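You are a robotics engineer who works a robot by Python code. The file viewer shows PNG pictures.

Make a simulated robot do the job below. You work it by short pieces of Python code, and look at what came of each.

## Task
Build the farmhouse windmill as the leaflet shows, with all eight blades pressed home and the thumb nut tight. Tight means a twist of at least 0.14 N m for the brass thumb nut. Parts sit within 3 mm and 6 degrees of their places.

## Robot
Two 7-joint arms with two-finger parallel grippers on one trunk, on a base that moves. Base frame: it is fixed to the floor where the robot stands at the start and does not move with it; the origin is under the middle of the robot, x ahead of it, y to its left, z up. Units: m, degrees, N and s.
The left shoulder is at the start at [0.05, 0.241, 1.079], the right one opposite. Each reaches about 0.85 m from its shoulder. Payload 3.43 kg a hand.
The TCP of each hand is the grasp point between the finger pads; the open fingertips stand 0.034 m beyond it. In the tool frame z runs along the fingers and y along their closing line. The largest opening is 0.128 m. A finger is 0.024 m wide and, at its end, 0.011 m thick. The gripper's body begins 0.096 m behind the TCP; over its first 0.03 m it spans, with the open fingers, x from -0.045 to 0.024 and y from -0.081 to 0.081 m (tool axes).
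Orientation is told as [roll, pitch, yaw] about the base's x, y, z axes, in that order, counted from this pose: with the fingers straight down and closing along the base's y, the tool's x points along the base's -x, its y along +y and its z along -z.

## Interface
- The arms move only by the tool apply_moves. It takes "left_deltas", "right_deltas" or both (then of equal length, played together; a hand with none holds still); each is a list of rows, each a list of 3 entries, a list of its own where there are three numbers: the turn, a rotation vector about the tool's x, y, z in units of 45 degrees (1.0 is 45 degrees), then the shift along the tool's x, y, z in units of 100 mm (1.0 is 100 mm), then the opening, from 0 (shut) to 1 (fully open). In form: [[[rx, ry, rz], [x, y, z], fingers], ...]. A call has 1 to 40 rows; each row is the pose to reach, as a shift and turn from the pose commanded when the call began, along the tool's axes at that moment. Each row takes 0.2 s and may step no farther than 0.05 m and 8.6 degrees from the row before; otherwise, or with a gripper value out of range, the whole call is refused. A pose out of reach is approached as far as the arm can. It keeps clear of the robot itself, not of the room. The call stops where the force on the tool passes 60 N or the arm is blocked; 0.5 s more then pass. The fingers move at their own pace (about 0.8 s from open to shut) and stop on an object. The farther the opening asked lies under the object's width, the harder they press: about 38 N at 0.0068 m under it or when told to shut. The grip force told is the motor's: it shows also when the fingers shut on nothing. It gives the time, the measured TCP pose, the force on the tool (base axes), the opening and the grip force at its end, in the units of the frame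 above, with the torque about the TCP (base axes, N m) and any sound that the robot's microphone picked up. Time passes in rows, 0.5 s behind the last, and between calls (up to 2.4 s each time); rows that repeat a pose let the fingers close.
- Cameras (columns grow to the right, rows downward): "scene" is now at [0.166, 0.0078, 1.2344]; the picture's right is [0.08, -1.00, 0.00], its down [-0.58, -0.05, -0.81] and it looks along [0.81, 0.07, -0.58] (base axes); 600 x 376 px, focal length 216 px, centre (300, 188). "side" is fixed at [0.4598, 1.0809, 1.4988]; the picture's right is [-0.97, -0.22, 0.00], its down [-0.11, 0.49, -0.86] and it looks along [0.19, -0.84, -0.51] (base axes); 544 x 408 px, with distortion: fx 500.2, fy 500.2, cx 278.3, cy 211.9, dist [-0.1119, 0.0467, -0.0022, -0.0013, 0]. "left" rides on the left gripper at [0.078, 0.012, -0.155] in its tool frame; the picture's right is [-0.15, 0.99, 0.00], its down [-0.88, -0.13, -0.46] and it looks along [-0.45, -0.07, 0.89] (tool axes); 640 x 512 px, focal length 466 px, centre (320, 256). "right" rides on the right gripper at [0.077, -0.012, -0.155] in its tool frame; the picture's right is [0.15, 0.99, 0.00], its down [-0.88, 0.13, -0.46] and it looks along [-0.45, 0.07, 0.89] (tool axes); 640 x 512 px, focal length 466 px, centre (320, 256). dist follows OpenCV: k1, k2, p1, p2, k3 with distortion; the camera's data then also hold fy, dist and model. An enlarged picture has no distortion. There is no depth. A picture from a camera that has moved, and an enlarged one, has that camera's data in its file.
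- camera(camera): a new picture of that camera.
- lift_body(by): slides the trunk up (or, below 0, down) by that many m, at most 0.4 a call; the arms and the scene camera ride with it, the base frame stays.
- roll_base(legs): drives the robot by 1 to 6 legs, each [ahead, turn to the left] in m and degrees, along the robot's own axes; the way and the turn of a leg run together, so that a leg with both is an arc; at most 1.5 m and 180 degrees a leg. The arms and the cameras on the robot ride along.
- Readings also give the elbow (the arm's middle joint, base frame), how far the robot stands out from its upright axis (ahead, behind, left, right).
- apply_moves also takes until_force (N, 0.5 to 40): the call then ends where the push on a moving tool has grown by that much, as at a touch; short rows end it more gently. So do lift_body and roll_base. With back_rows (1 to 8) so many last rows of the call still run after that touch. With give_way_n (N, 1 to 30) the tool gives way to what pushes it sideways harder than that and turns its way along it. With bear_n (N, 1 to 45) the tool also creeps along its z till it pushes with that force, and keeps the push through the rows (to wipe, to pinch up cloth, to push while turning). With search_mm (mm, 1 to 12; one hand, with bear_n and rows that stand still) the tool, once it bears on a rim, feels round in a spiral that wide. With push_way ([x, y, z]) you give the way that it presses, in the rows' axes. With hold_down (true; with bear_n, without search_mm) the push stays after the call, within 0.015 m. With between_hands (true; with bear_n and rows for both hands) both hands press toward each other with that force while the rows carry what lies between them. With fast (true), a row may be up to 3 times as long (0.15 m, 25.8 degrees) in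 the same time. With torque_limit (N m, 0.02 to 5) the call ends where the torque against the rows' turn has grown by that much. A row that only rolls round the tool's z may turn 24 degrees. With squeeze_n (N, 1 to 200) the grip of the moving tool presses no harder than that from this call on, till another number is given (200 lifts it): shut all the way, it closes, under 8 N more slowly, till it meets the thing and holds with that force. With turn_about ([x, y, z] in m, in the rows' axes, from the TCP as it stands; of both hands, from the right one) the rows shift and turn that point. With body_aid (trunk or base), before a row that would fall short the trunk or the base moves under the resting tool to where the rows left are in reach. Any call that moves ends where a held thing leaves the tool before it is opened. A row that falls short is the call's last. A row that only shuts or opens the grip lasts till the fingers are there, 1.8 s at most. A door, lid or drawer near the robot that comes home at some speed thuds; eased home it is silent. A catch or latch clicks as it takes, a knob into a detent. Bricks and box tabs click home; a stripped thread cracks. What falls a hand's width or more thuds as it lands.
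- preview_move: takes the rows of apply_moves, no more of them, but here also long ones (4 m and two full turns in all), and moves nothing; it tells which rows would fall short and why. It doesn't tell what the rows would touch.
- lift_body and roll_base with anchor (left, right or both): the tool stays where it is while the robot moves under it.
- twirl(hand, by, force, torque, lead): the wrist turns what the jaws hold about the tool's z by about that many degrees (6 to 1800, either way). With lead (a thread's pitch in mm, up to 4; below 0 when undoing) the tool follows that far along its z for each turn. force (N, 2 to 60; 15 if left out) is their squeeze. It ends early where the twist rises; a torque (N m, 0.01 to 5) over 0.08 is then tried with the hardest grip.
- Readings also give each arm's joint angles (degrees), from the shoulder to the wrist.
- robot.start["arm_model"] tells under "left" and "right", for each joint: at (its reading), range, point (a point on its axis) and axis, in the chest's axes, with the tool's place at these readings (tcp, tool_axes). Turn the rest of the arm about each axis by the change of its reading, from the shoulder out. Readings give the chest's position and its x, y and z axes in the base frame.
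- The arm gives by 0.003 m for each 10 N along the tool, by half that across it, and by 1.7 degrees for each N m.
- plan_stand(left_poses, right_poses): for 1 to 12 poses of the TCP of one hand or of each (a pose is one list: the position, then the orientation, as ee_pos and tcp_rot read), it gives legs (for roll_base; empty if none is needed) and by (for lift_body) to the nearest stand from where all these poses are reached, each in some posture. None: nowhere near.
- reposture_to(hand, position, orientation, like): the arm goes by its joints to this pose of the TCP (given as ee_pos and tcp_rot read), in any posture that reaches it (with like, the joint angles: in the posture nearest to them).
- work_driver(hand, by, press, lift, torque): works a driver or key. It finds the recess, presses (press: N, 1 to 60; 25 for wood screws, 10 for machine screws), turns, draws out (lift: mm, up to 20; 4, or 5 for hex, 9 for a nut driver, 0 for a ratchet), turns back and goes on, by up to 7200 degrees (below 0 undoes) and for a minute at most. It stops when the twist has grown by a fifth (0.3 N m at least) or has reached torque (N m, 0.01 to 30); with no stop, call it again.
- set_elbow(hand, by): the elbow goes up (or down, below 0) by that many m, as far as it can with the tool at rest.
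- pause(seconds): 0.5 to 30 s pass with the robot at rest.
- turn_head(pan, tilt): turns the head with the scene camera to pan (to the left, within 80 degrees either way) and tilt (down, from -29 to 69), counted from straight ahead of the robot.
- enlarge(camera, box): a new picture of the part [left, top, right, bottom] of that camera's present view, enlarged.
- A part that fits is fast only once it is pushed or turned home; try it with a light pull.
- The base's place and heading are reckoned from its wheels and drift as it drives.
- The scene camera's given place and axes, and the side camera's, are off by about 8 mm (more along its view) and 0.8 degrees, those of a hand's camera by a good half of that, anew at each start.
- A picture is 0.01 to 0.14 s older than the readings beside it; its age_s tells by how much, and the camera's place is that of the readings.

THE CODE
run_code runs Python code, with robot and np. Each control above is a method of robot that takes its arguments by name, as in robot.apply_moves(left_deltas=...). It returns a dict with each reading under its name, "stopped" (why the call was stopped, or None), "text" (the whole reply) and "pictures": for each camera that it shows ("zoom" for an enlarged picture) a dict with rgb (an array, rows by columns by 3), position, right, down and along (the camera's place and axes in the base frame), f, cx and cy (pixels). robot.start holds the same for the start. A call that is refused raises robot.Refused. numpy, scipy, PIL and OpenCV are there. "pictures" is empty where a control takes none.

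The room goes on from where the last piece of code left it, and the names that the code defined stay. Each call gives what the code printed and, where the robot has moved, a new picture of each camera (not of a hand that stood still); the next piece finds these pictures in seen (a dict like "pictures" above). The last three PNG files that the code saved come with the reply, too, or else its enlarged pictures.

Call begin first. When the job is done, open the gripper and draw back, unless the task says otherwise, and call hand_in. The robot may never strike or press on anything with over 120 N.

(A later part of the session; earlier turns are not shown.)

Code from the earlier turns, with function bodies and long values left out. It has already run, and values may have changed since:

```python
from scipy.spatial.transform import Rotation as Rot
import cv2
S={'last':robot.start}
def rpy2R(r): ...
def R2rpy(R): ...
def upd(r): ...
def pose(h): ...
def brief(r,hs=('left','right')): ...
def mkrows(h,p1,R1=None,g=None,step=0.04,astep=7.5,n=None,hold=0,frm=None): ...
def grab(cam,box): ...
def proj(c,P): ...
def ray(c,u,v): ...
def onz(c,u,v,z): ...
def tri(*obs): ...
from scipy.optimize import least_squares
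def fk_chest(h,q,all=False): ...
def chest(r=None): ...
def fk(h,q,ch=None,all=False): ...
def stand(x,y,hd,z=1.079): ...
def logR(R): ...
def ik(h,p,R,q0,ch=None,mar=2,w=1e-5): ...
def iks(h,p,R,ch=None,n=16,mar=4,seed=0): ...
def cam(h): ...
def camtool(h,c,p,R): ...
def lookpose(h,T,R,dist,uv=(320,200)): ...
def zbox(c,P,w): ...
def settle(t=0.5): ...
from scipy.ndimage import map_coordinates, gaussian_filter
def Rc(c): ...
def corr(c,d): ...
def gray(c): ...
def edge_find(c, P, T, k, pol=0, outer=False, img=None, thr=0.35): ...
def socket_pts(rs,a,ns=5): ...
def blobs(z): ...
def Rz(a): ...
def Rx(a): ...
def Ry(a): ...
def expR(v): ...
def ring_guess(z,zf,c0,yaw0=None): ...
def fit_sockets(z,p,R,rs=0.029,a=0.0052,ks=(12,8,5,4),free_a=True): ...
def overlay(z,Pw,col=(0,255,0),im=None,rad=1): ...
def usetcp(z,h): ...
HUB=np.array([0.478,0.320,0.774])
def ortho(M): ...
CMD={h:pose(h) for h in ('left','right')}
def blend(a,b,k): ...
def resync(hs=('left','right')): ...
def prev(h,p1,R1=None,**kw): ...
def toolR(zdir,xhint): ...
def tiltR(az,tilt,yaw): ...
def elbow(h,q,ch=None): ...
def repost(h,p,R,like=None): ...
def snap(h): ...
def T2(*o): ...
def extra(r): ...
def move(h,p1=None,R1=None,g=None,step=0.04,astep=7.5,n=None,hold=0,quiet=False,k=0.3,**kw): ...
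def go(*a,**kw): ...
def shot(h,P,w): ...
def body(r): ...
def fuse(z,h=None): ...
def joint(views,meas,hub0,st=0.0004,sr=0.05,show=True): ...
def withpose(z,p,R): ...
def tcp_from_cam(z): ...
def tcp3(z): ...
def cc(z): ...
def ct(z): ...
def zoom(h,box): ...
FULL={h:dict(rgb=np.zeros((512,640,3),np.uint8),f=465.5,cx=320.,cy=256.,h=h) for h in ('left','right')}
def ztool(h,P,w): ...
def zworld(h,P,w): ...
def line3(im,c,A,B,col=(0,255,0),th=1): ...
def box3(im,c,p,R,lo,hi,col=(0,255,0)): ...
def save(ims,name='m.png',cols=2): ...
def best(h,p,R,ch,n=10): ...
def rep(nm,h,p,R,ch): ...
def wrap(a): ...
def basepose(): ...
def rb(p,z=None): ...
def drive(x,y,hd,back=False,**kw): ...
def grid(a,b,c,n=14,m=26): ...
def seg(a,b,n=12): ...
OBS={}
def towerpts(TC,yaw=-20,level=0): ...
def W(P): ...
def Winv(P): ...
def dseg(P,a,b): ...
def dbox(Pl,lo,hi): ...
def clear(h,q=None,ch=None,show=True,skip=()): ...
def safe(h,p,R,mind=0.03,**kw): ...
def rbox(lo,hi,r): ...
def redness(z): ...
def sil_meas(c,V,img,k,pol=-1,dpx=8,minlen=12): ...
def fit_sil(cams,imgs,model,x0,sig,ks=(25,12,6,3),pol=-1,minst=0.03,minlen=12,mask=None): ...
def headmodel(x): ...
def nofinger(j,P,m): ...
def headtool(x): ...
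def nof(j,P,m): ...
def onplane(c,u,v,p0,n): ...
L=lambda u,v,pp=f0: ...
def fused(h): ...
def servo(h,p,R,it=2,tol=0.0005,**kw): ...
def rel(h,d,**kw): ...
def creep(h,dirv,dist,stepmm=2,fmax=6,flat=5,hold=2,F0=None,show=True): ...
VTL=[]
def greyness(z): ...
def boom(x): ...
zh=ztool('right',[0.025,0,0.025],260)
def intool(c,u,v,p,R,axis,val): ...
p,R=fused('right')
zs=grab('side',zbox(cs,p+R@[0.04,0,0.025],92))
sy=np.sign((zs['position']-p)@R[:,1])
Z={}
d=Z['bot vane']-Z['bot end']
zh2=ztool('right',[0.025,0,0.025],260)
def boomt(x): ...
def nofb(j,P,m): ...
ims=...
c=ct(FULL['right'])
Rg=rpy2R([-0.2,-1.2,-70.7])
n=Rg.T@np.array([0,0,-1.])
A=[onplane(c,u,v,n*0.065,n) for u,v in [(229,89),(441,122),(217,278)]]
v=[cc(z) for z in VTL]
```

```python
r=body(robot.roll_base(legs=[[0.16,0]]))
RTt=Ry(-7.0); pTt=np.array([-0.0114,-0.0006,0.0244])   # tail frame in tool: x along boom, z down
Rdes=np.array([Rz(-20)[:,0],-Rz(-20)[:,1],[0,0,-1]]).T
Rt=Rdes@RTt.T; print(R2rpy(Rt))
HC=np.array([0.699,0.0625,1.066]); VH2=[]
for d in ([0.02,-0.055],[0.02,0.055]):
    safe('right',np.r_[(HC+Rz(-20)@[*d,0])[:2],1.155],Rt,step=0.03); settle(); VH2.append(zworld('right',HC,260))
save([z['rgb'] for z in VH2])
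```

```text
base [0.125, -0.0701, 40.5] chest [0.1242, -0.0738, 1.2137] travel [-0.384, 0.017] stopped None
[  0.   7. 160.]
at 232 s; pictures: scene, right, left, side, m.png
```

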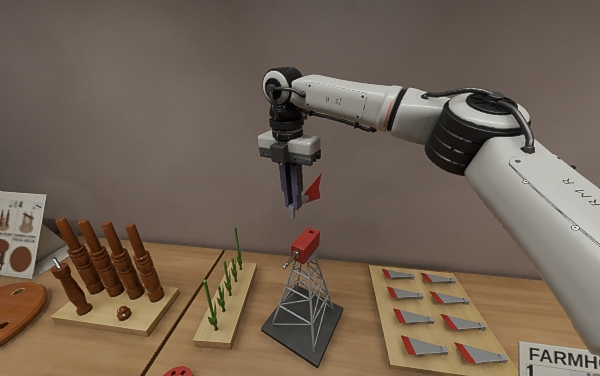

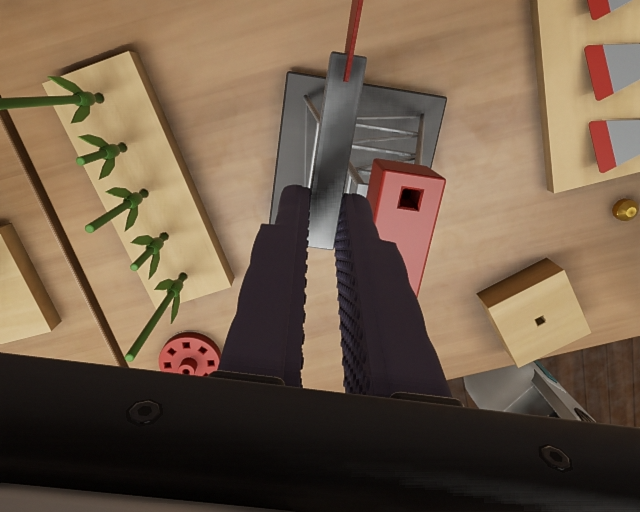

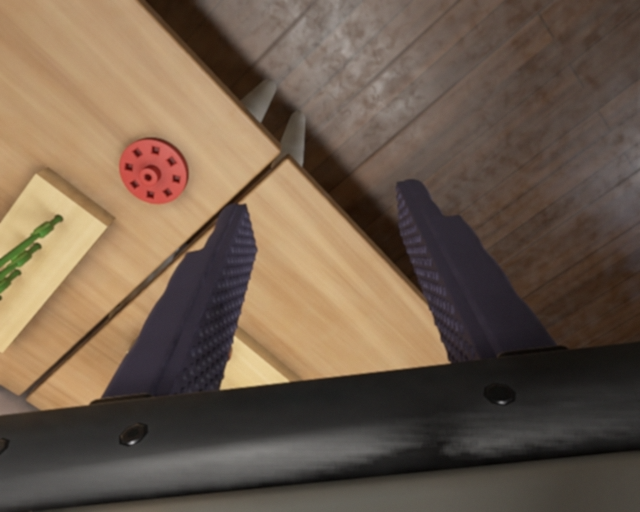

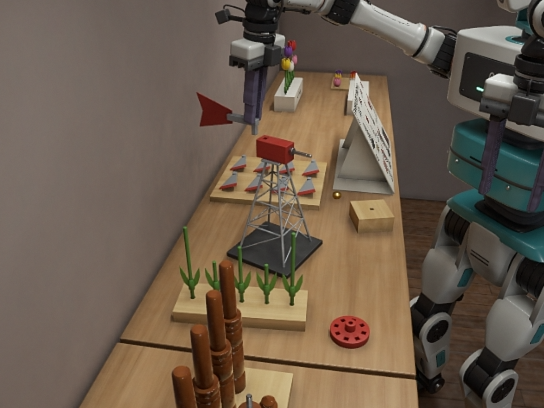

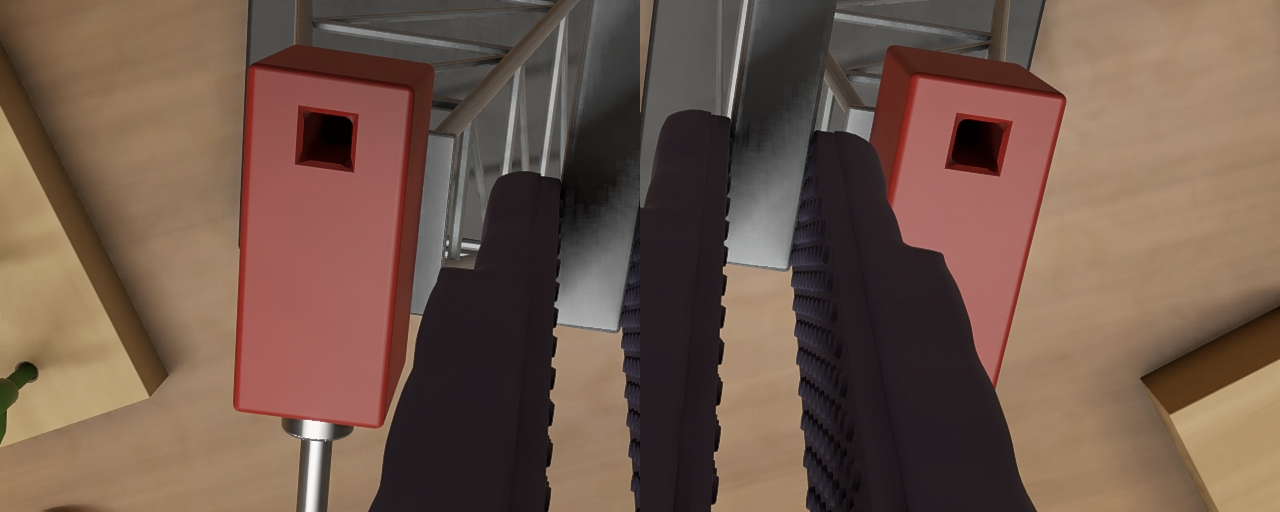

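```python
v=[cc(z) for z in VH2]
A=[]
for o in [[(298,106),(316,113)],[(359,113),(373,121)],[(354,172),(360,176)],[(294,164),(305,169)]]:
    pp,e=tri(*[(v[i],*o[i]) for i in range(2)]); A.append(pp); print(pp,e)
SK=np.mean(A,0); print(SK)
def headw(x): return rbox([-0.041,-0.0177,-0.0445],[0.041,0.0177,0],0.0015)@Rz(x[3]).T+x[:3]
def mk(j,P,m): return ~((j==1)&(((m[:,0]<330)&(m[:,1]>130))|(m[:,1]>370)))
x,sd,ims=fit_sil(v,[redness(z) for z in VH2],headw,[*(SK-Rz(-20)@[0.0265,0,0]),-20],[.005,.005,.005,3],ks=(10,6,3),mask=mk); print(x,sd); XH=x
print(Rz(x[3]).T@(SK-x[:3]))
Rdes=np.array([Rz(x[3])[:,0],-Rz(x[3])[:,1],[0,0,-1]]).T; Rt=Rdes@RTt.T
tip_t=pTt+RTt@[0.0068,0,0.0345]; print(tip_t)
go('right',SK+[0,0,0.025]-Rt@tip_t,Rt,step=0.02)
m=servo('right',SK+[0,0,0.004]-Rt@tip_t,Rt,step=0.01)
cs=cam('side'); zs=grab('side',zbox(cs,SK+[0.02,0,0.01],92)); cs=cam('scene'); z2=grab('scene',zbox(cs,SK,100))
save([cv2.resize(zs['rgb'],(1088,816),interpolation=cv2.INTER_CUBIC)],'a.png',1);save([cv2.resize(z2['rgb'],(1200,752),interpolation=cv2.INTER_CUBIC)],'b.png',1)
```

```text
[0.7314 0.0578 1.0634] [0.0001 0.0001]
[0.7272 0.0454 1.0633] [0.0002 0.0002]
[0.715  0.0499 1.0634] [0.0001 0.0001]
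[0.7195 0.0621 1.0642] [0.0002 0.0002]
[0.7233 0.0538 1.0636]
fit n=189 inl=178 med=0.49
[  0.6978   0.0631   1.0638 -19.7991] [0.0001 0.     0.0001 0.0752]
[ 0.0271 -0.0001 -0.0002]
[-0.0089 -0.0006  0.0595]
  servo err mm [-1.   0.6  0.4] deg [ 0.13 -0.34 -0.01]
at 237 s; pictures: scene, right, side, a.png, b.png
```

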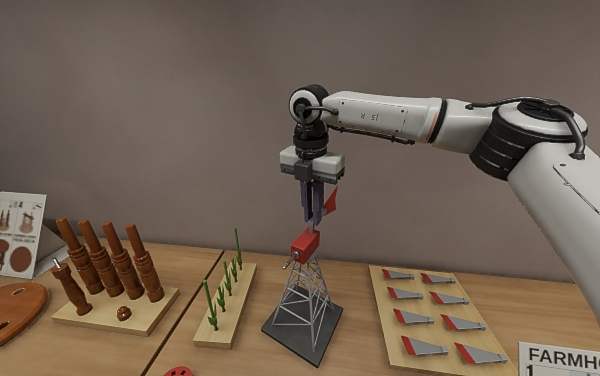

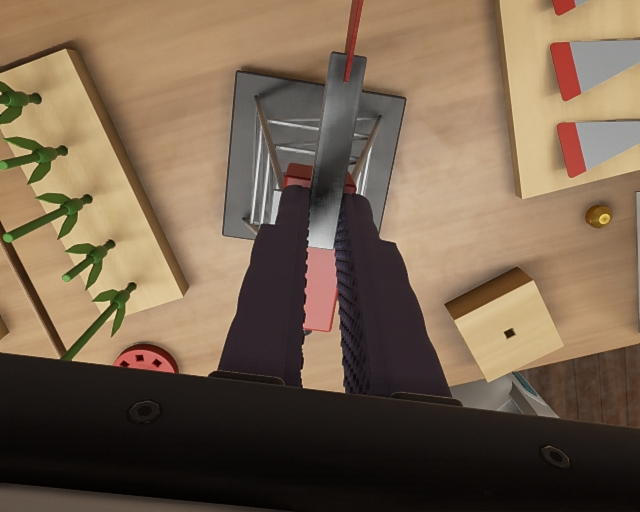

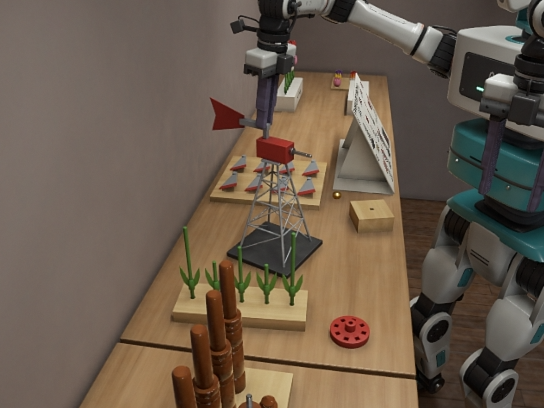

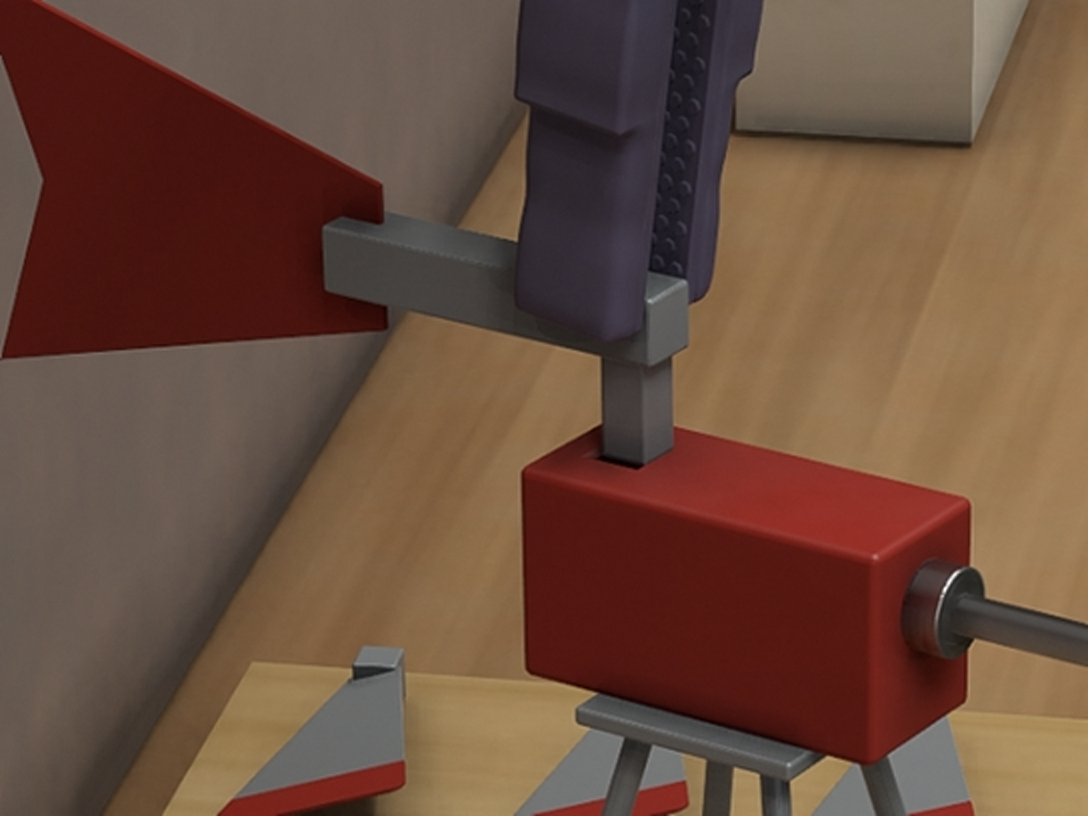

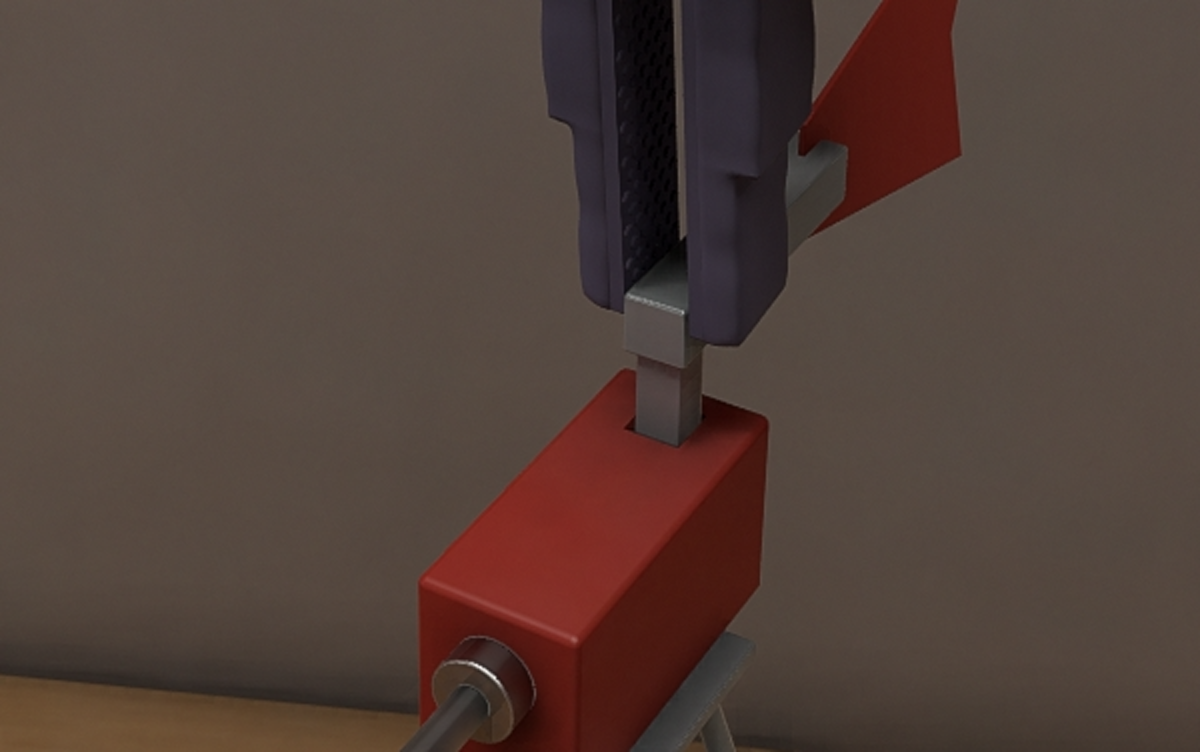

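```python
def register(c,P,UV):
    P=np.array(P); UV=np.array(UV,float)
    s=least_squares(lambda d:np.r_[(proj(corr(c,d),P)-UV).ravel(),d[:3]/0.015,d[3:]/0.012],np.zeros(6),x_scale=1e-3); print('  reg',(s.x[:3]*1e3).round(1),np.degrees(s.x[3:]).round(2),s.fun[:-6].round(1)); return corr(c,s.x)
Hl=lambda x,y,z: XH[:3]+Rz(XH[3])@np.array([x,y,z])*1e-3
a=register(zs,[Hl(40.6,17.3,-0.4),Hl(-40.6,17.3,-0.4),Hl(-40.6,-17.3,-0.4),Hl(40.6,17.3,-44),Hl(-40.6,17.3,-44)],np.array([(523,470),(875,560),(969,500),(527,672),(873,762)])/2)
b=register(z2,[Hl(-40.6,17.3,-0.4),Hl(-40.6,-17.3,-0.4),Hl(40.6,-17.3,-0.4),Hl(40.6,17.3,-0.4),Hl(40.6,-17.3,-44)],np.array([(420,581),(579,643),(768,420),(625,369),(759,586)])/2)
for nm,u1,u2 in [('peg front+y',(645,465),(636,432)),('peg front-y',(672,449),(680,446)),('boom bot +y',(650,366),(625,350)),('boom bot -y',(688,346),(685,367))]:
    pp,e=tri((a,u1[0]/2,u1[1]/2),(b,u2[0]/2,u2[1]/2)); print(nm,(Rz(XH[3]).T@(pp-SK)*1e3).round(1),e)
```

```text
reg [ -2.7   4.7 -29.6] [-0.2   0.32  0.07] [ 0.2 -0.5 -0.1 -1.  -0.4 -0.8  0.4  0.2 -0.2  2.1]
  reg [-10.9  -2.2  -0.1] [ 0.56 -0.24 -0.57] [ 0.5 -0.1 -0.4  0.4  0.3 -0.4 -0.6  0.4  0.2 -0.4]
peg front+y [-6.1  4.   0.5] [0.0002 0.0002]
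peg front-y [-5.7 -6.1  0.4] [0.0004 0.0004]
boom bot +y [-8.7  5.6 22.1] [0. 0.]
boom bot -y [-8.5 -7.8 22.1] [0.0005 0.0005]
at 237 s; pictures: none, as the robot has not moved
```

```python
r=rel('right',Rz(XH[3])@np.array([0.0009,0.001,0.0005]),hold=2,quiet=True)
F0=np.array(settle(1.0)['right_force']); print(F0)
lg=creep('right',[0,0,-1],0.027,2,fmax=6,flat=4,F0=F0); brief(S['last'],('right',))
cs=cam('side'); zs=grab('side',zbox(cs,SK+[0.02,0,0.01],92)); cs=cam('scene'); z2=grab('scene',zbox(cs,SK,100))
```

```text
[-0.4 -0.1  0.2]
  cmd 2.0 moved 1.5 axial -0.1 lat [ 0.  -0.7  0. ] M [0.04, 0.02, 0.03]
  cmd 4.0 moved 5.1 axial -1.1 lat [-0.1  0.5  0. ] M [0.0, -0.01, 0.02]
  cmd 6.0 moved 7.2 axial 0.3 lat [2.5 0.8 0. ] M [0.03, -0.07, -0.03]
  cmd 8.0 moved 8.1 axial -0.2 lat [3.  1.9 0. ] M [0.1, -0.13, -0.04]
  cmd 10.0 moved 10.4 axial 1.2 lat [1.8 1.5 0. ] M [0.11, -0.04, -0.03]
  cmd 12.0 moved 10.8 axial -0.9 lat [2.1 0.4 0. ] M [0.06, -0.15, 0.0]
  cmd 14.0 moved 13.7 axial 0.6 lat [ 2.4 -0.6  0. ] M [-0.01, -0.11, -0.02]
  cmd 16.0 moved 15.3 axial 0.3 lat [ 3.5 -0.5  0. ] M [0.01, -0.12, -0.03]
  cmd 18.0 moved 19.0 axial 0.0 lat [2.8 1.4 0. ] M [0.03, -0.09, 0.0]
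  cmd 20.0 moved 20.4 axial 0.1 lat [ 3.1 -0.8  0. ] M [-0.05, -0.1, -0.01]
  cmd 22.0 moved 22.6 axial 1.2 lat [ 1.3 -1.1  0. ] M [0.0, -0.02, -0.01]
  cmd 24.0 moved 22.6 axial 6.4 lat [ 2.7 -0.4  0. ] M [0.01, -0.05, 0.0]
t=246.8 stopped=None
 right p=[0.7233, 0.055, 1.1062] rpy=[-0.4, 7.5, 160.0] F=[2.3, -0.5, 6.6] M=[0.01, -0.05, 0.0] w=0.0129 g=38.5 q=[116.8, 41.0, -108.5, 81.1, -77.8, 93.2, 97.1]
at 247 s; pictures: scene, right, side, 368_zoom.png, 370_zoom.png
```

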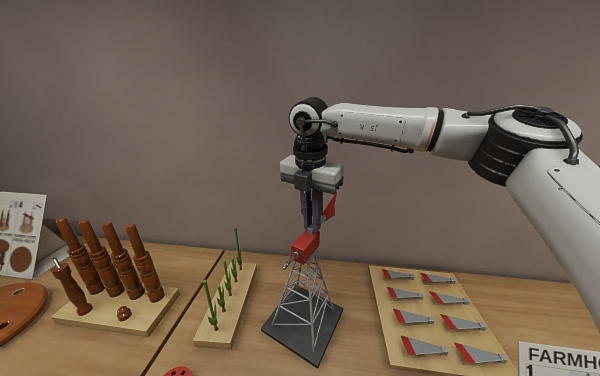

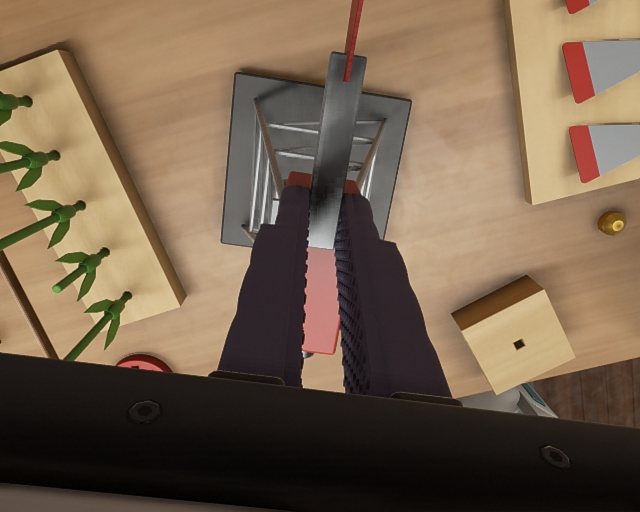

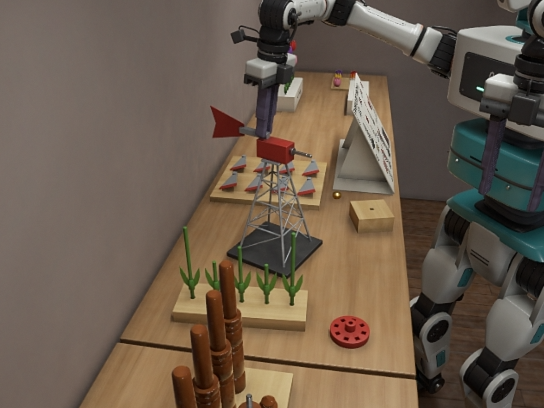

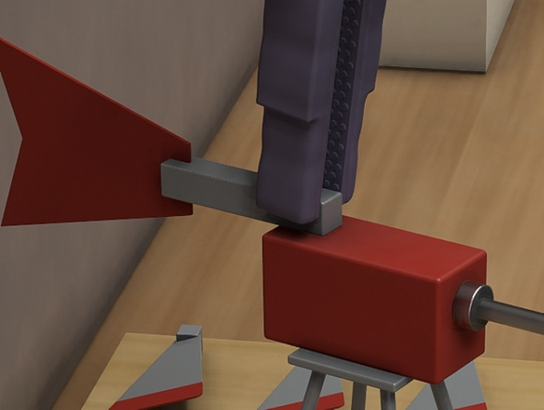

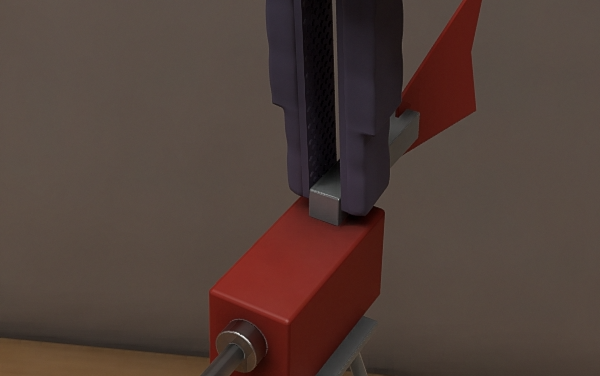

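```python
r=rel('right',[0.0008,-0.0002,0],hold=1,quiet=True)
lg=creep('right',[0,0,-1],0.008,2,fmax=15,flat=6,F0=F0)
r=rel('right',[0,0,(lg[-1][2]-1.5)/1.7*1e-3],n=3,hold=2)
r=move('right',g=0.3,hold=4,k=0)
r=move('right',CMD['right'][0]+[0,0,0.06],step=0.015)
OBS['tower']=towerpts(np.array([0.698,0.062]),level=1)
settle(); cs=cam('side'); zs=grab('side',zbox(cs,SK+[0.02,0,0.01],130))
```

```text
cmd 2.0 moved 0.0 axial 10.1 lat [ 2.4 -1.3  0. ] M [-0.02, -0.03, -0.01]
  cmd 4.0 moved 0.0 axial 10.3 lat [ 2.1 -2.   0. ] M [-0.04, -0.02, -0.03]
  cmd 6.0 moved 0.0 axial 15.2 lat [ 2.6 -1.9  0. ] M [-0.08, 0.01, 0.02]
t=250.6 stopped=None
 right p=[0.7235, 0.0554, 1.1062] rpy=[-0.3, 7.4, 160.1] F=[1.7, -1.6, 2.5] M=[-0.05, -0.08, 0.01] w=0.0129 g=37.8 q=[116.6, 40.7, -108.4, 80.6, -77.8, 93.6, 96.8]
  err mm [-2.2  2.2  0.8] deg 0.4 elbow [0.6115, -0.2259, 1.3201]
t=252.2 stopped=None
 right p=[0.724, 0.0545, 1.1057] rpy=[-0.1, 7.3, 160.3] F=[-0.4, 0.3, 0.0] M=[-0.03, 0.0, -0.01] w=0.0379 g=0.0 q=[116.5, 40.7, -108.4, 80.5, -77.7, 93.6, 96.7]
  err mm [-1.7  1.3  0.3] deg 0.2 elbow [0.6108, -0.2224, 1.3198]
t=253.7 stopped=None
 right p=[0.7236, 0.0541, 1.1654] rpy=[-0.2, 7.3, 160.3] F=[-0.2, -0.2, 0.3] M=[-0.02, 0.05, -0.01] w=0.0379 g=0.0 q=[120.9, 38.3, -105.9, 74.9, -75.3, 100.5, 93.9]
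  err mm [-2.1  0.9  0. ] deg 0.3 elbow [0.6058, -0.2177, 1.3405]
at 254 s; pictures: scene, right, side, 381_zoom.png
```

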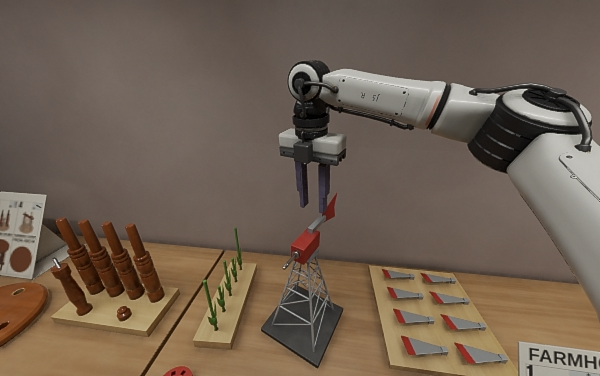

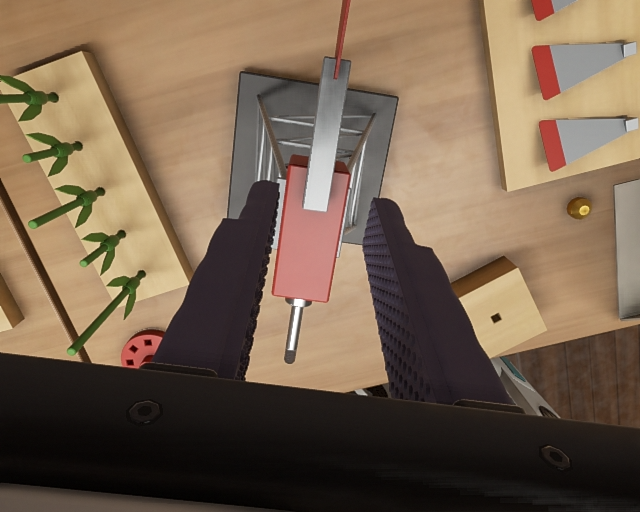

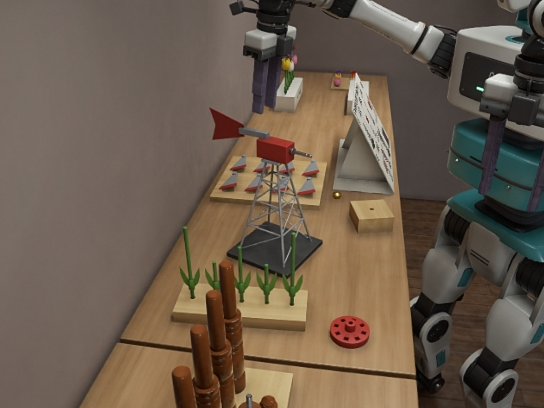

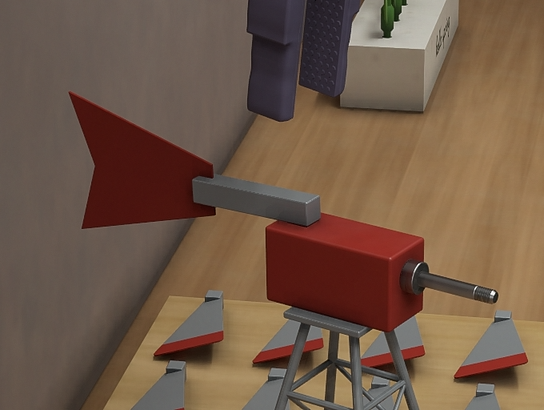

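```python
safe('right',[0.665,0.04,1.19],rpy2R([0,0,205]),g=0.45,mind=0.0)
safe('right',[0.66,0.04,1.17],rpy2R([0,0,275]),mind=0.0)
safe('right',[0.66,0.04,1.17],rpy2R([0,0,340]),mind=0.0); brief(S['last'],('right',))
safe('left',[0.42,0.33,1.05],rpy2R([0,0,20]),g=0.85)
R=rpy2R([0,0,-9]); q,e=ik('left',np.array([0.478,0.32,0.80]),R,S['last']['left_joint angles']); print(q.round(0),e)
R=rpy2R([0,0,36]); q,e=ik('left',np.array([0.478,0.32,0.80]),R,S['last']['left_joint angles']); print(q.round(0),e); clear('left',q)
safe('left',lookpose('left',HUB,R,0.27,(320,220)),R); settle()
z=zworld('left',HUB,200); c=cc(z)
p,yaw,rr=ring_guess(c,0.7745,np.array([0.478,0.321,0]))
p,Rh,a,m,res=fit_sockets(c,p,Rz(yaw),a=0.00523,free_a=False,ks=(12,10,8,8,5,3,2)); print(p,Rot.from_matrix(Rh).as_euler('xyz',degrees=True),m[2].sum(),res[m[2]].std().round(2))
```

```text
t=260.6 stopped=None
 right p=[0.6597, 0.0403, 1.1714] rpy=[0.0, -0.2, -20.0] F=[-0.5, 0.4, 0.6] M=[-0.02, 0.0, 0.01] w=0.0579 g=0.0 q=[116.4, 44.2, -93.0, 86.2, -71.8, 106.4, -75.7]
[  82.   12. -112.   69.  -90.   65. -170.] 0.005981578006990778
[  88.    9. -123.   67.  -78.   59. -129.] 1.3633165706861089e-06
  clear {'stems': (0.066, 'body')}
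[0.4788 0.3235 0.7746] [ 0.017  -0.0383 -8.7162] 148 0.14
at 265 s; pictures: scene, right, left, side, 389_zoom.png
```

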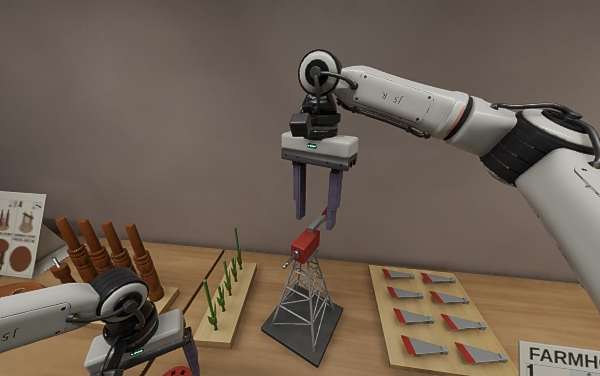

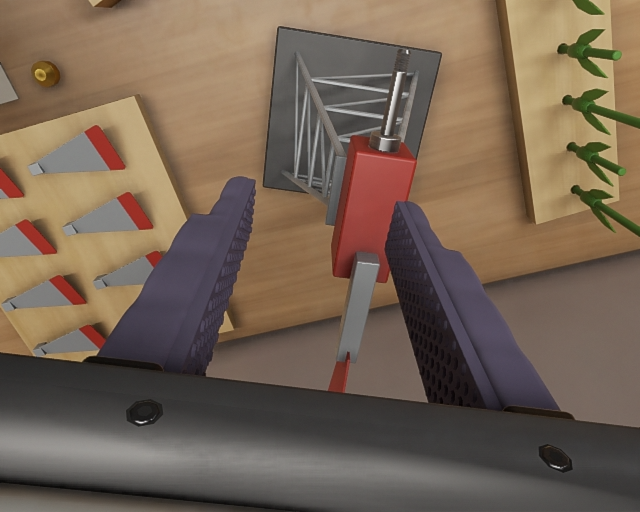

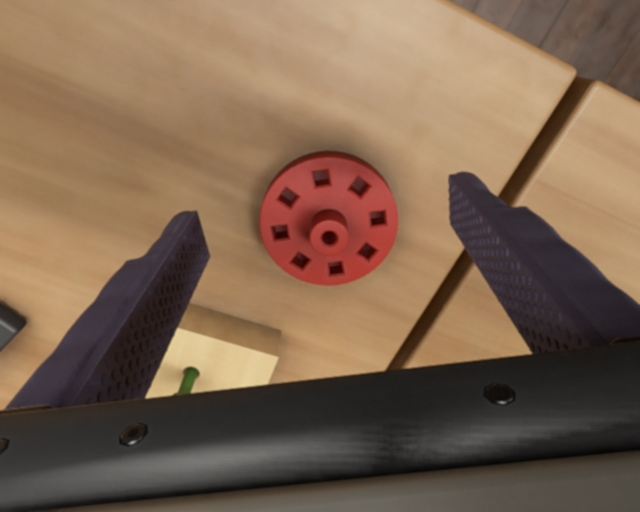

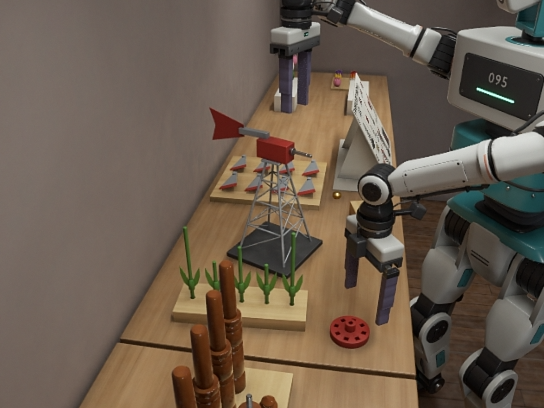

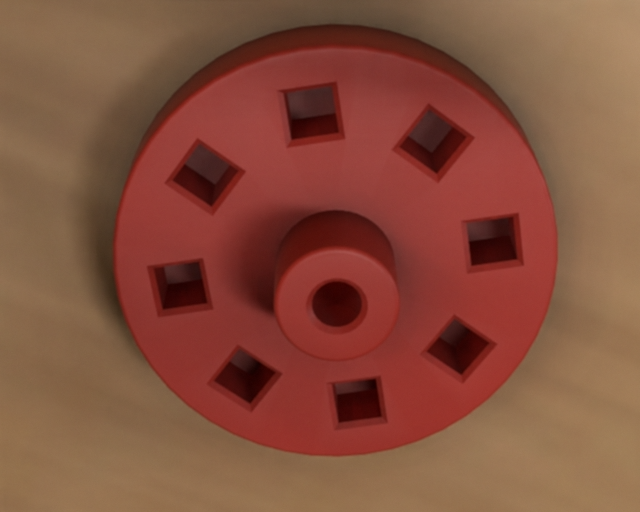

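```python
HUBp=p.copy()
def onaxis(c,u,v,p0,a):
    o,d=ray(c,u,v); A=np.array([d,-a]).T; s=np.linalg.lstsq(A,p0-o,rcond=None)[0]; return s[1],np.linalg.norm(A@s-(p0-o))
hb,e=onaxis(c,337,304,p,Rh[:,2]); print('boss height',hb,e)
lo=lambda u,v,h: Rh.T@(onplane(c,u,v,p+Rh[:,2]*h,Rh[:,2])-p)*1e3
print('boss r',np.linalg.norm(lo(274,300,hb-0.001)[:2]),np.linalg.norm(lo(400,303,hb-0.001)[:2]),'mouth',np.linalg.norm(lo(307,304,hb)[:2]),np.linalg.norm(lo(367,304,hb)[:2]),'bore',np.linalg.norm(lo(313,303,hb-0.001)[:2]),np.linalg.norm(lo(362,303,hb-0.001)[:2]))
print('rim',np.linalg.norm(lo(114,255,-0.001)[:2]),np.linalg.norm(lo(558,245,-0.001)[:2]))
for h in (-0.012,-0.013,-0.014,-0.015): print(h,np.linalg.norm(lo(335,24,h)[:2]))
for h in (-0.008,-0.010,-0.012): print('socket bottom',h,lo(289,119,h),lo(335,113,h))
print('inner',lo(289,139,-0.001),lo(338,133,-0.001),lo(285,94,-0.001))
R=rpy2R([0,0,36.3])
safe('left',np.r_[p[:2],0.83],R,g=0.76,step=0.02,hold=2)
m=servo('left',np.r_[p[:2],0.815],R,step=0.01)
r=rel('left',[0,0,0.7965-0.815],step=0.008,until_force=6); assert not r['bad']
r=move('left',g=0,hold=5,k=0)
r=rel('left',[0,0,0.05],step=0.012)
```

```text
boss height 0.016865814293356887 2.735007438453687e-05
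boss r 10.934856325811896 11.033271469910986 mouth 5.18244706312101 5.237001763464835 bore 4.1452308907357605 4.413302667637117
rim 40.71326765231984 40.974183637807776
-0.012 41.71619505450718
-0.013 41.468943849336796
-0.014 41.22169986823015
-0.015 40.97446324195931
socket bottom -0.008 [-15.5393 -21.8394  -8.    ] [-21.3532 -15.7928  -8.    ]
socket bottom -0.01 [-15.0181 -21.4902 -10.    ] [-20.8766 -15.3972 -10.    ]
socket bottom -0.012 [-14.4968 -21.141  -12.    ] [-20.3999 -15.0017 -12.    ]
inner [-14.3941 -20.9136  -1.    ] [-20.4061 -14.5686  -1.    ] [-20.6115 -26.2729  -1.    ]
  servo err mm [-1.2  0.5 -0.6] deg [0.21 0.48 0.21]
t=271.1 stopped=None
 left p=[0.4806, 0.323, 0.7959] rpy=[0.4, 0.4, 36.5] F=[-0.2, 0.0, 0.3] M=[-0.01, 0.03, 0.02] w=0.0972 g=0.0 q=[86.4, 8.6, -121.7, 64.8, -78.7, 59.9, -129.5]
  err mm [ 0.9 -0.8 -0.4] deg 0.5 elbow [0.2221, 0.3647, 1.1814]
t=272.9 stopped=None
 left p=[0.4807, 0.3234, 0.7959] rpy=[0.4, -0.1, 36.5] F=[0.8, 0.0, -0.1] M=[-0.03, 0.04, 0.03] w=0.0809 g=37.5 q=[87.3, 8.5, -123.1, 65.4, -77.5, 58.8, -129.5]
  err mm [ 1.  -0.4 -0.4] deg 0.5 elbow [0.2257, 0.3642, 1.1858]
t=274.4 stopped=None
 left p=[0.4776, 0.3243, 0.8463] rpy=[0.3, -0.1, 36.5] F=[0.6, 0.3, -0.9] M=[-0.03, -0.01, 0.01] w=0.0809 g=38.0 q=[93.2, 11.4, -121.1, 71.4, -76.2, 62.7, -127.9]
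  err mm [-2.1  0.5  0. ] deg 0.4 elbow [0.2137, 0.3777, 1.2193]
at 274 s; pictures: scene, left, side
```

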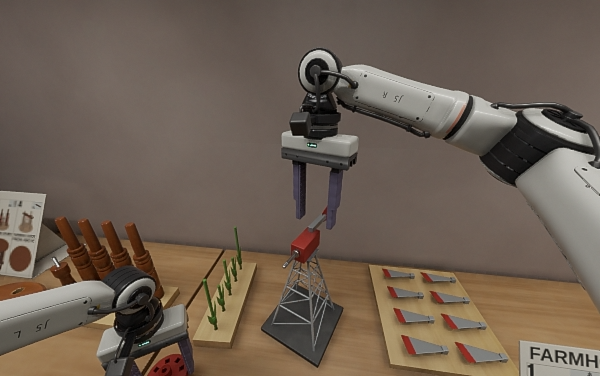

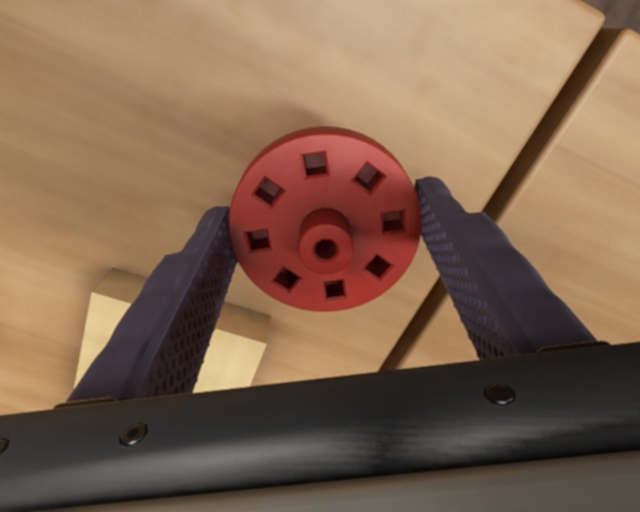

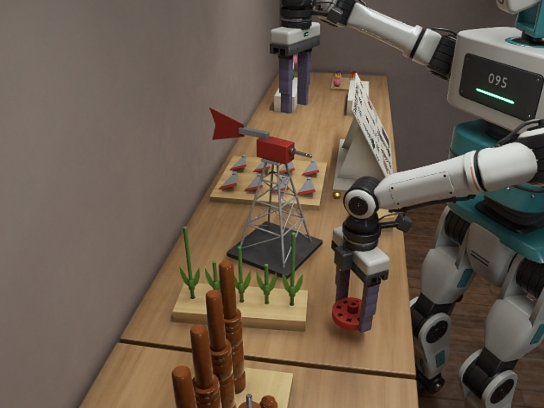

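```python
settle()
RF=np.diag([1.,-1,-1])   # part frame (z out of hub face) when the tool faces it
def hub_in_tool(h,p0,R0_,w=240,ks=(16,12,8,8,5,3,2),show=False):
    z=ztool(h,p0,w); c=ct(z)
    p,Rh,a,m,res=fit_sockets(c,np.array(p0,float),R0_,a=0.00523,free_a=False,ks=ks)
    print('hub in tool',(p*1e3).round(1),np.degrees(logR(Rh@RF.T)).round(2),m[2].sum(),res[m[2]].std().round(2))
    return p,Rh,overlay(c,socket_pts(0.029,0.00523)[0]@Rh.T+p)
hp,hR,im=hub_in_tool('left',[0.0012,0.001,0.0213],RF); save([im],cols=1)
AX=Rz(-19.8)[:,0]; AXP=np.array([0.698,0.063,1.043])
RI=toolR(AX,[0,0,1])
safe('left',[0.44,0.30,0.97],rpy2R([0,0,36.3]),step=0.03)
tp=AXP-AX*0.20
q=np.array(S['last']['left_joint angles'])
for t in np.linspace(0,1,7):
    p_,R_=blend(CMD['left'],(tp,RI),t); q,e=ik('left',p_,R_,q,w=1e-4); print(q.round(0),round(e,4),elbow('left',q).round(2),round(clear('left',q,show=False),3))
prev('left',tp,RI)
```

```text
hub in tool [ 0.1  1.2 22.9] [-0.57  0.09 -0.04] 71 0.3
[ 108.   20. -116.   90.  -73.   71. -120.] 0.0 [0.17 0.4  1.3 ] 0.143
[ 103.   25. -111.   88.  -61.   67. -115.] 0.0 [0.15 0.41 1.28] 0.148
[  98.   32. -106.   90.  -52.   58. -107.] 0.0001 [0.12 0.43 1.25] 0.155
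[  92.   38. -103.   97.  -45.   43. -100.] 0.0001 [0.09 0.44 1.22] 0.16
[  83.   43. -101.  106.  -39.   23.  -94.] 0.0001 [0.06 0.45 1.18] 0.163
[ 70.  43. -95. 115. -35.   0. -90.] 0.0001 [0.05 0.44 1.13] 0.17
[ 54.  36. -88. 121. -39. -25. -85.] 0.0002 [0.06 0.41 1.06] 0.188
every row is in reach
at 276 s; pictures: scene, left, side, m.png
```

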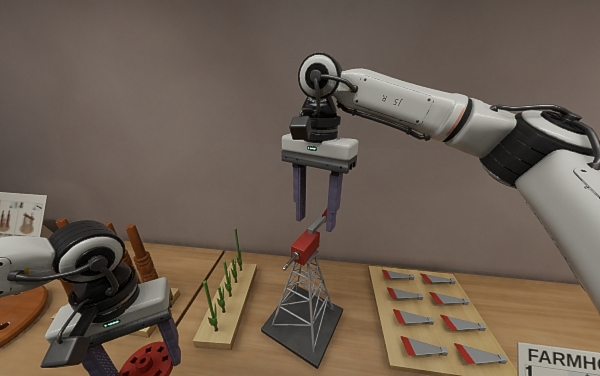

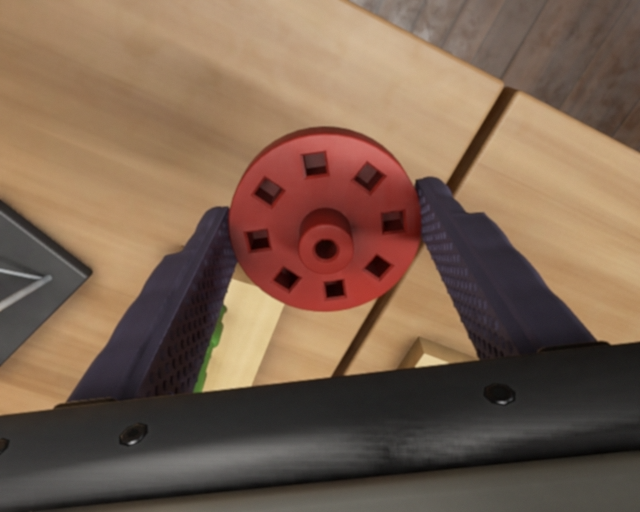

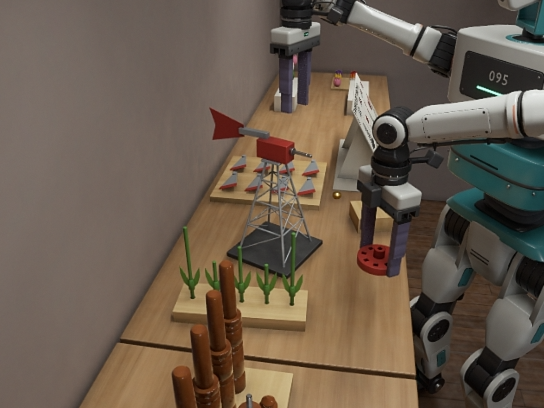

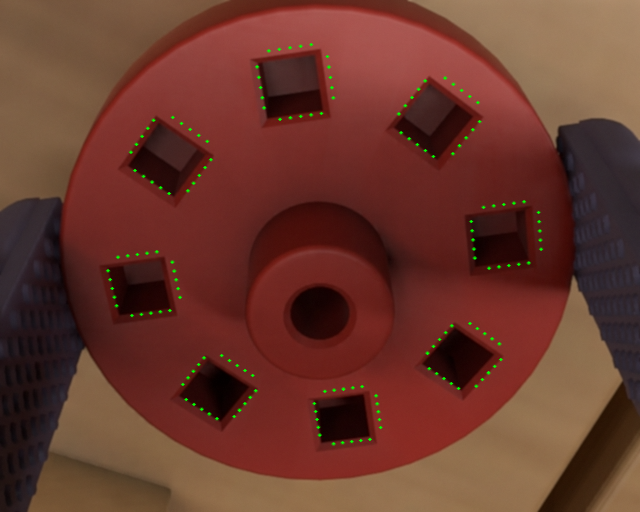

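```python
def coarse(c,p,R,rng=30,dzs=(0,),rots=(0,),use=None):
    g=gray(c); gy,gx=np.gradient(gaussian_filter(g,0.8)); P,T=socket_pts(0.029,0.00523); best=None
    if use is not None: P,T=P[use],T[use]
    sh=np.arange(-rng,rng+1,1.0); SX,SY=np.meshgrid(sh,sh); H,Wd=g.shape
    for dz in dzs:
      o=np.array(c['position']); pp=p+(p-o)/np.linalg.norm(p-o)*dz
      for ro in rots:
        RR=R@Rz(ro); Pw=P@RR.T+pp; uv=proj(c,Pw); t=proj(c,Pw+T@RR.T*1e-4)-uv; t/=np.linalg.norm(t,axis=1)[:,None]; n=np.stack([-t[:,1],t[:,0]],1)
        U=np.clip((uv[:,0,None,None]+SX).astype(int),0,Wd-1); V=np.clip((uv[:,1,None,None]+SY).astype(int),0,H-1)
        sc=np.clip(gx[V,U]*n[:,0,None,None]+gy[V,U]*n[:,1,None,None],-0.03,0.03).mean(0); i=np.unravel_index(sc.argmax(),sc.shape)
        if best is None or sc[i]>best[0]:
            dep=(pp-o)@c['along']; best=(sc[i],pp+(SX[i]*np.array(c['right'])+SY[i]*np.array(c['down']))*dep/c['f'],RR)
    return best
def fit_hub(c,p,R,use=None,prior=None,rng=30,dzs=(-0.004,-0.002,0,0.002,0.004),rots=(-2,-1,0,1,2),ks=(5,4,3,2)):
    sc,p,R=coarse(c,np.array(p,float),R,rng,dzs,rots,use); P,T=socket_pts(0.029,0.00523); R00=R.copy()
    if use is not None: P,T=P[use],T[use]
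    for k in ks:
        uv,n,st=edge_find(c,P@R.T+p,T@R.T,k,pol=1,outer=True)
        def f(x):
            RR=expR(x[3:6])@R; o=(((proj(c,P@RR.T+p+x[:3])-uv)*n).sum(1))*(st>0)
            return o if prior is None else np.r_[o,np.cross(RR[:,2],R00[:,2])/np.radians(prior)*0.7]
        s=least_squares(f,np.zeros(6),loss='cauchy',f_scale=0.7,x_scale=[1e-3]*3+[1e-2]*3); p=p+s.x[:3]; R=expR(s.x[3:6])@R
    res=s.fun[:len(P)]; ok=(np.abs(res)<1.0)&(st>0)
    return p,R,'score %.3f inl %d/%d rms %.2f'%(sc,ok.sum(),len(P),res[ok].std()),overlay(c,P@R.T+p)
def hub_in_tool(h,p0,R0_,w=240):
    z=ztool(h,p0,w); c=ct(z); p,Rh,info,im=fit_hub(c,p0,R0_)
    print('hub in tool',(p*1e3).round(1),np.degrees(logR(Rh@RF.T)).round(2),info); return p,Rh,im
hp,hR,im=hub_in_tool('left',[0,0.0003,0.0213],RF)
go('left',tp,RI,astep=6); brief(S['last'],('left',)); print(S['last']['left_elbow']); settle()
hp,hR,im2=hub_in_tool('left',hp,hR); save([im,im2])
```

```text
hub in tool [-0.7  0.2 22.3] [ 0.31 -0.05  0.18] score 0.029 inl 139/160 rms 0.16
t=281.6 stopped=None
 left p=[0.5077, 0.1283, 1.0433] rpy=[66.5, 90.0, -133.3] F=[0.5, -1.3, -0.6] M=[-0.01, 0.03, 0.02] w=0.0809 g=37.8 q=[53.8, 36.5, -87.5, 121.7, -36.9, -25.0, -87.5]
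[0.0623, 0.4099, 1.0597]
hub in tool [-2.  -0.1 28.7] [ 0.52 -2.55  0.33] score 0.017 inl 59/160 rms 0.35
at 282 s; pictures: scene, left, side, m.png
```

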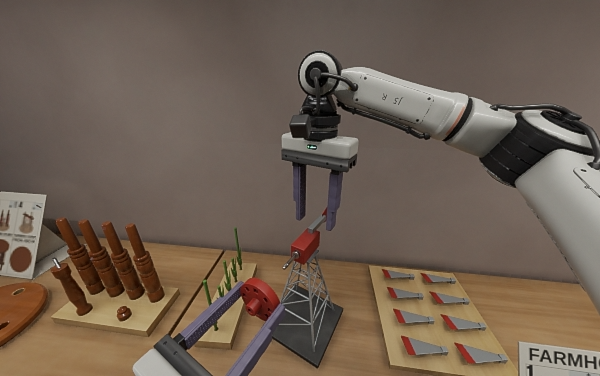

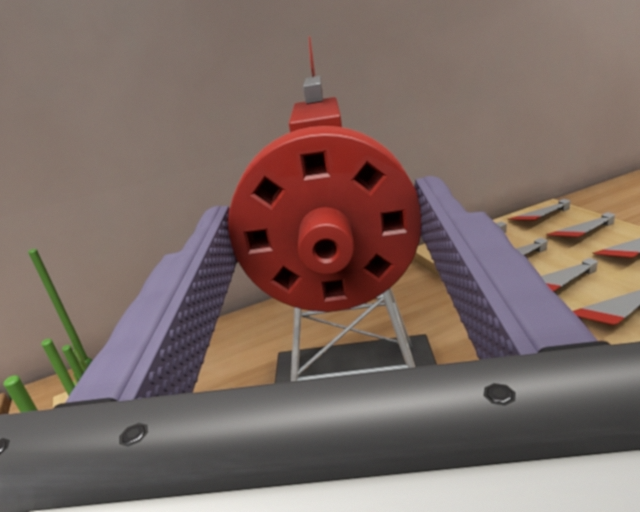

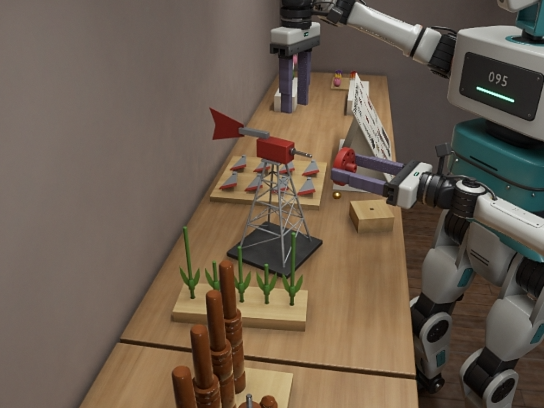

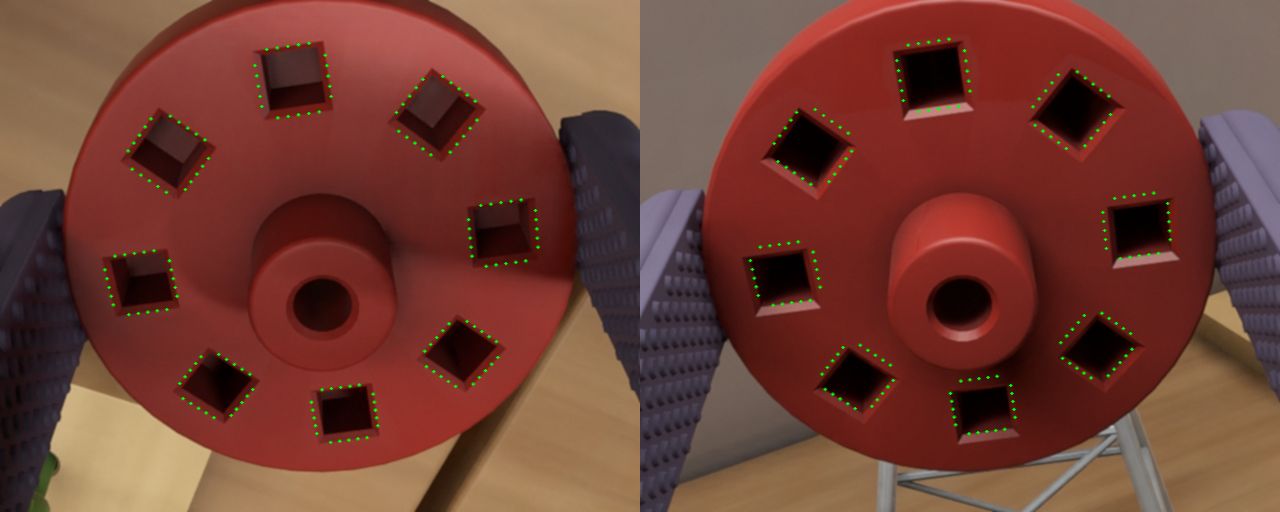

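```python
hp=np.array([-0.0007,0.0002,0.0223]); hR=expR(np.radians([0.31,-0.05,0.18]))@RF
z=ztool('left',hp,240); c=ct(z)
def inner_pts(a=0.00425,d=0.001,ns=5):
    P,T=socket_pts(0.029,a,ns); P[:,2]=-d; return P,T
a_,d_=0.00425,0.001
for k in (8,4,3):
    P,T=inner_pts(a_,d_); uv,n,st=edge_find(c,P@hR.T+hp,T@hR.T,k,pol=1)
    s=least_squares(lambda x:((proj(c,inner_pts(x[0],x[1])[0]@hR.T+hp+[0,x[2],0])-uv)*n).sum(1)*(st>0),[a_,d_,0],loss='cauchy',f_scale=1,x_scale=1e-3); a_,d_=s.x[:2]
print(s.x,np.median(np.abs(s.fun)),(np.abs(s.fun)<1).sum())
save([overlay(c,inner_pts(a_,d_)[0]@hR.T+hp)],'a.png',1)
safe('right',np.r_[(AXP-AX*0.035)[:2],1.14],rpy2R([0,0,-19.8]),g=0.5,mind=0.0,step=0.02); settle()
zr=zworld('right',AXP-AX*0.03,330); save([zr['rgb']],'b.png',1)
```

```text
[0.0042 0.0011 0.    ] 0.05839306558453604 160
at 284 s; pictures: scene, right, left, side, a.png, b.png
```

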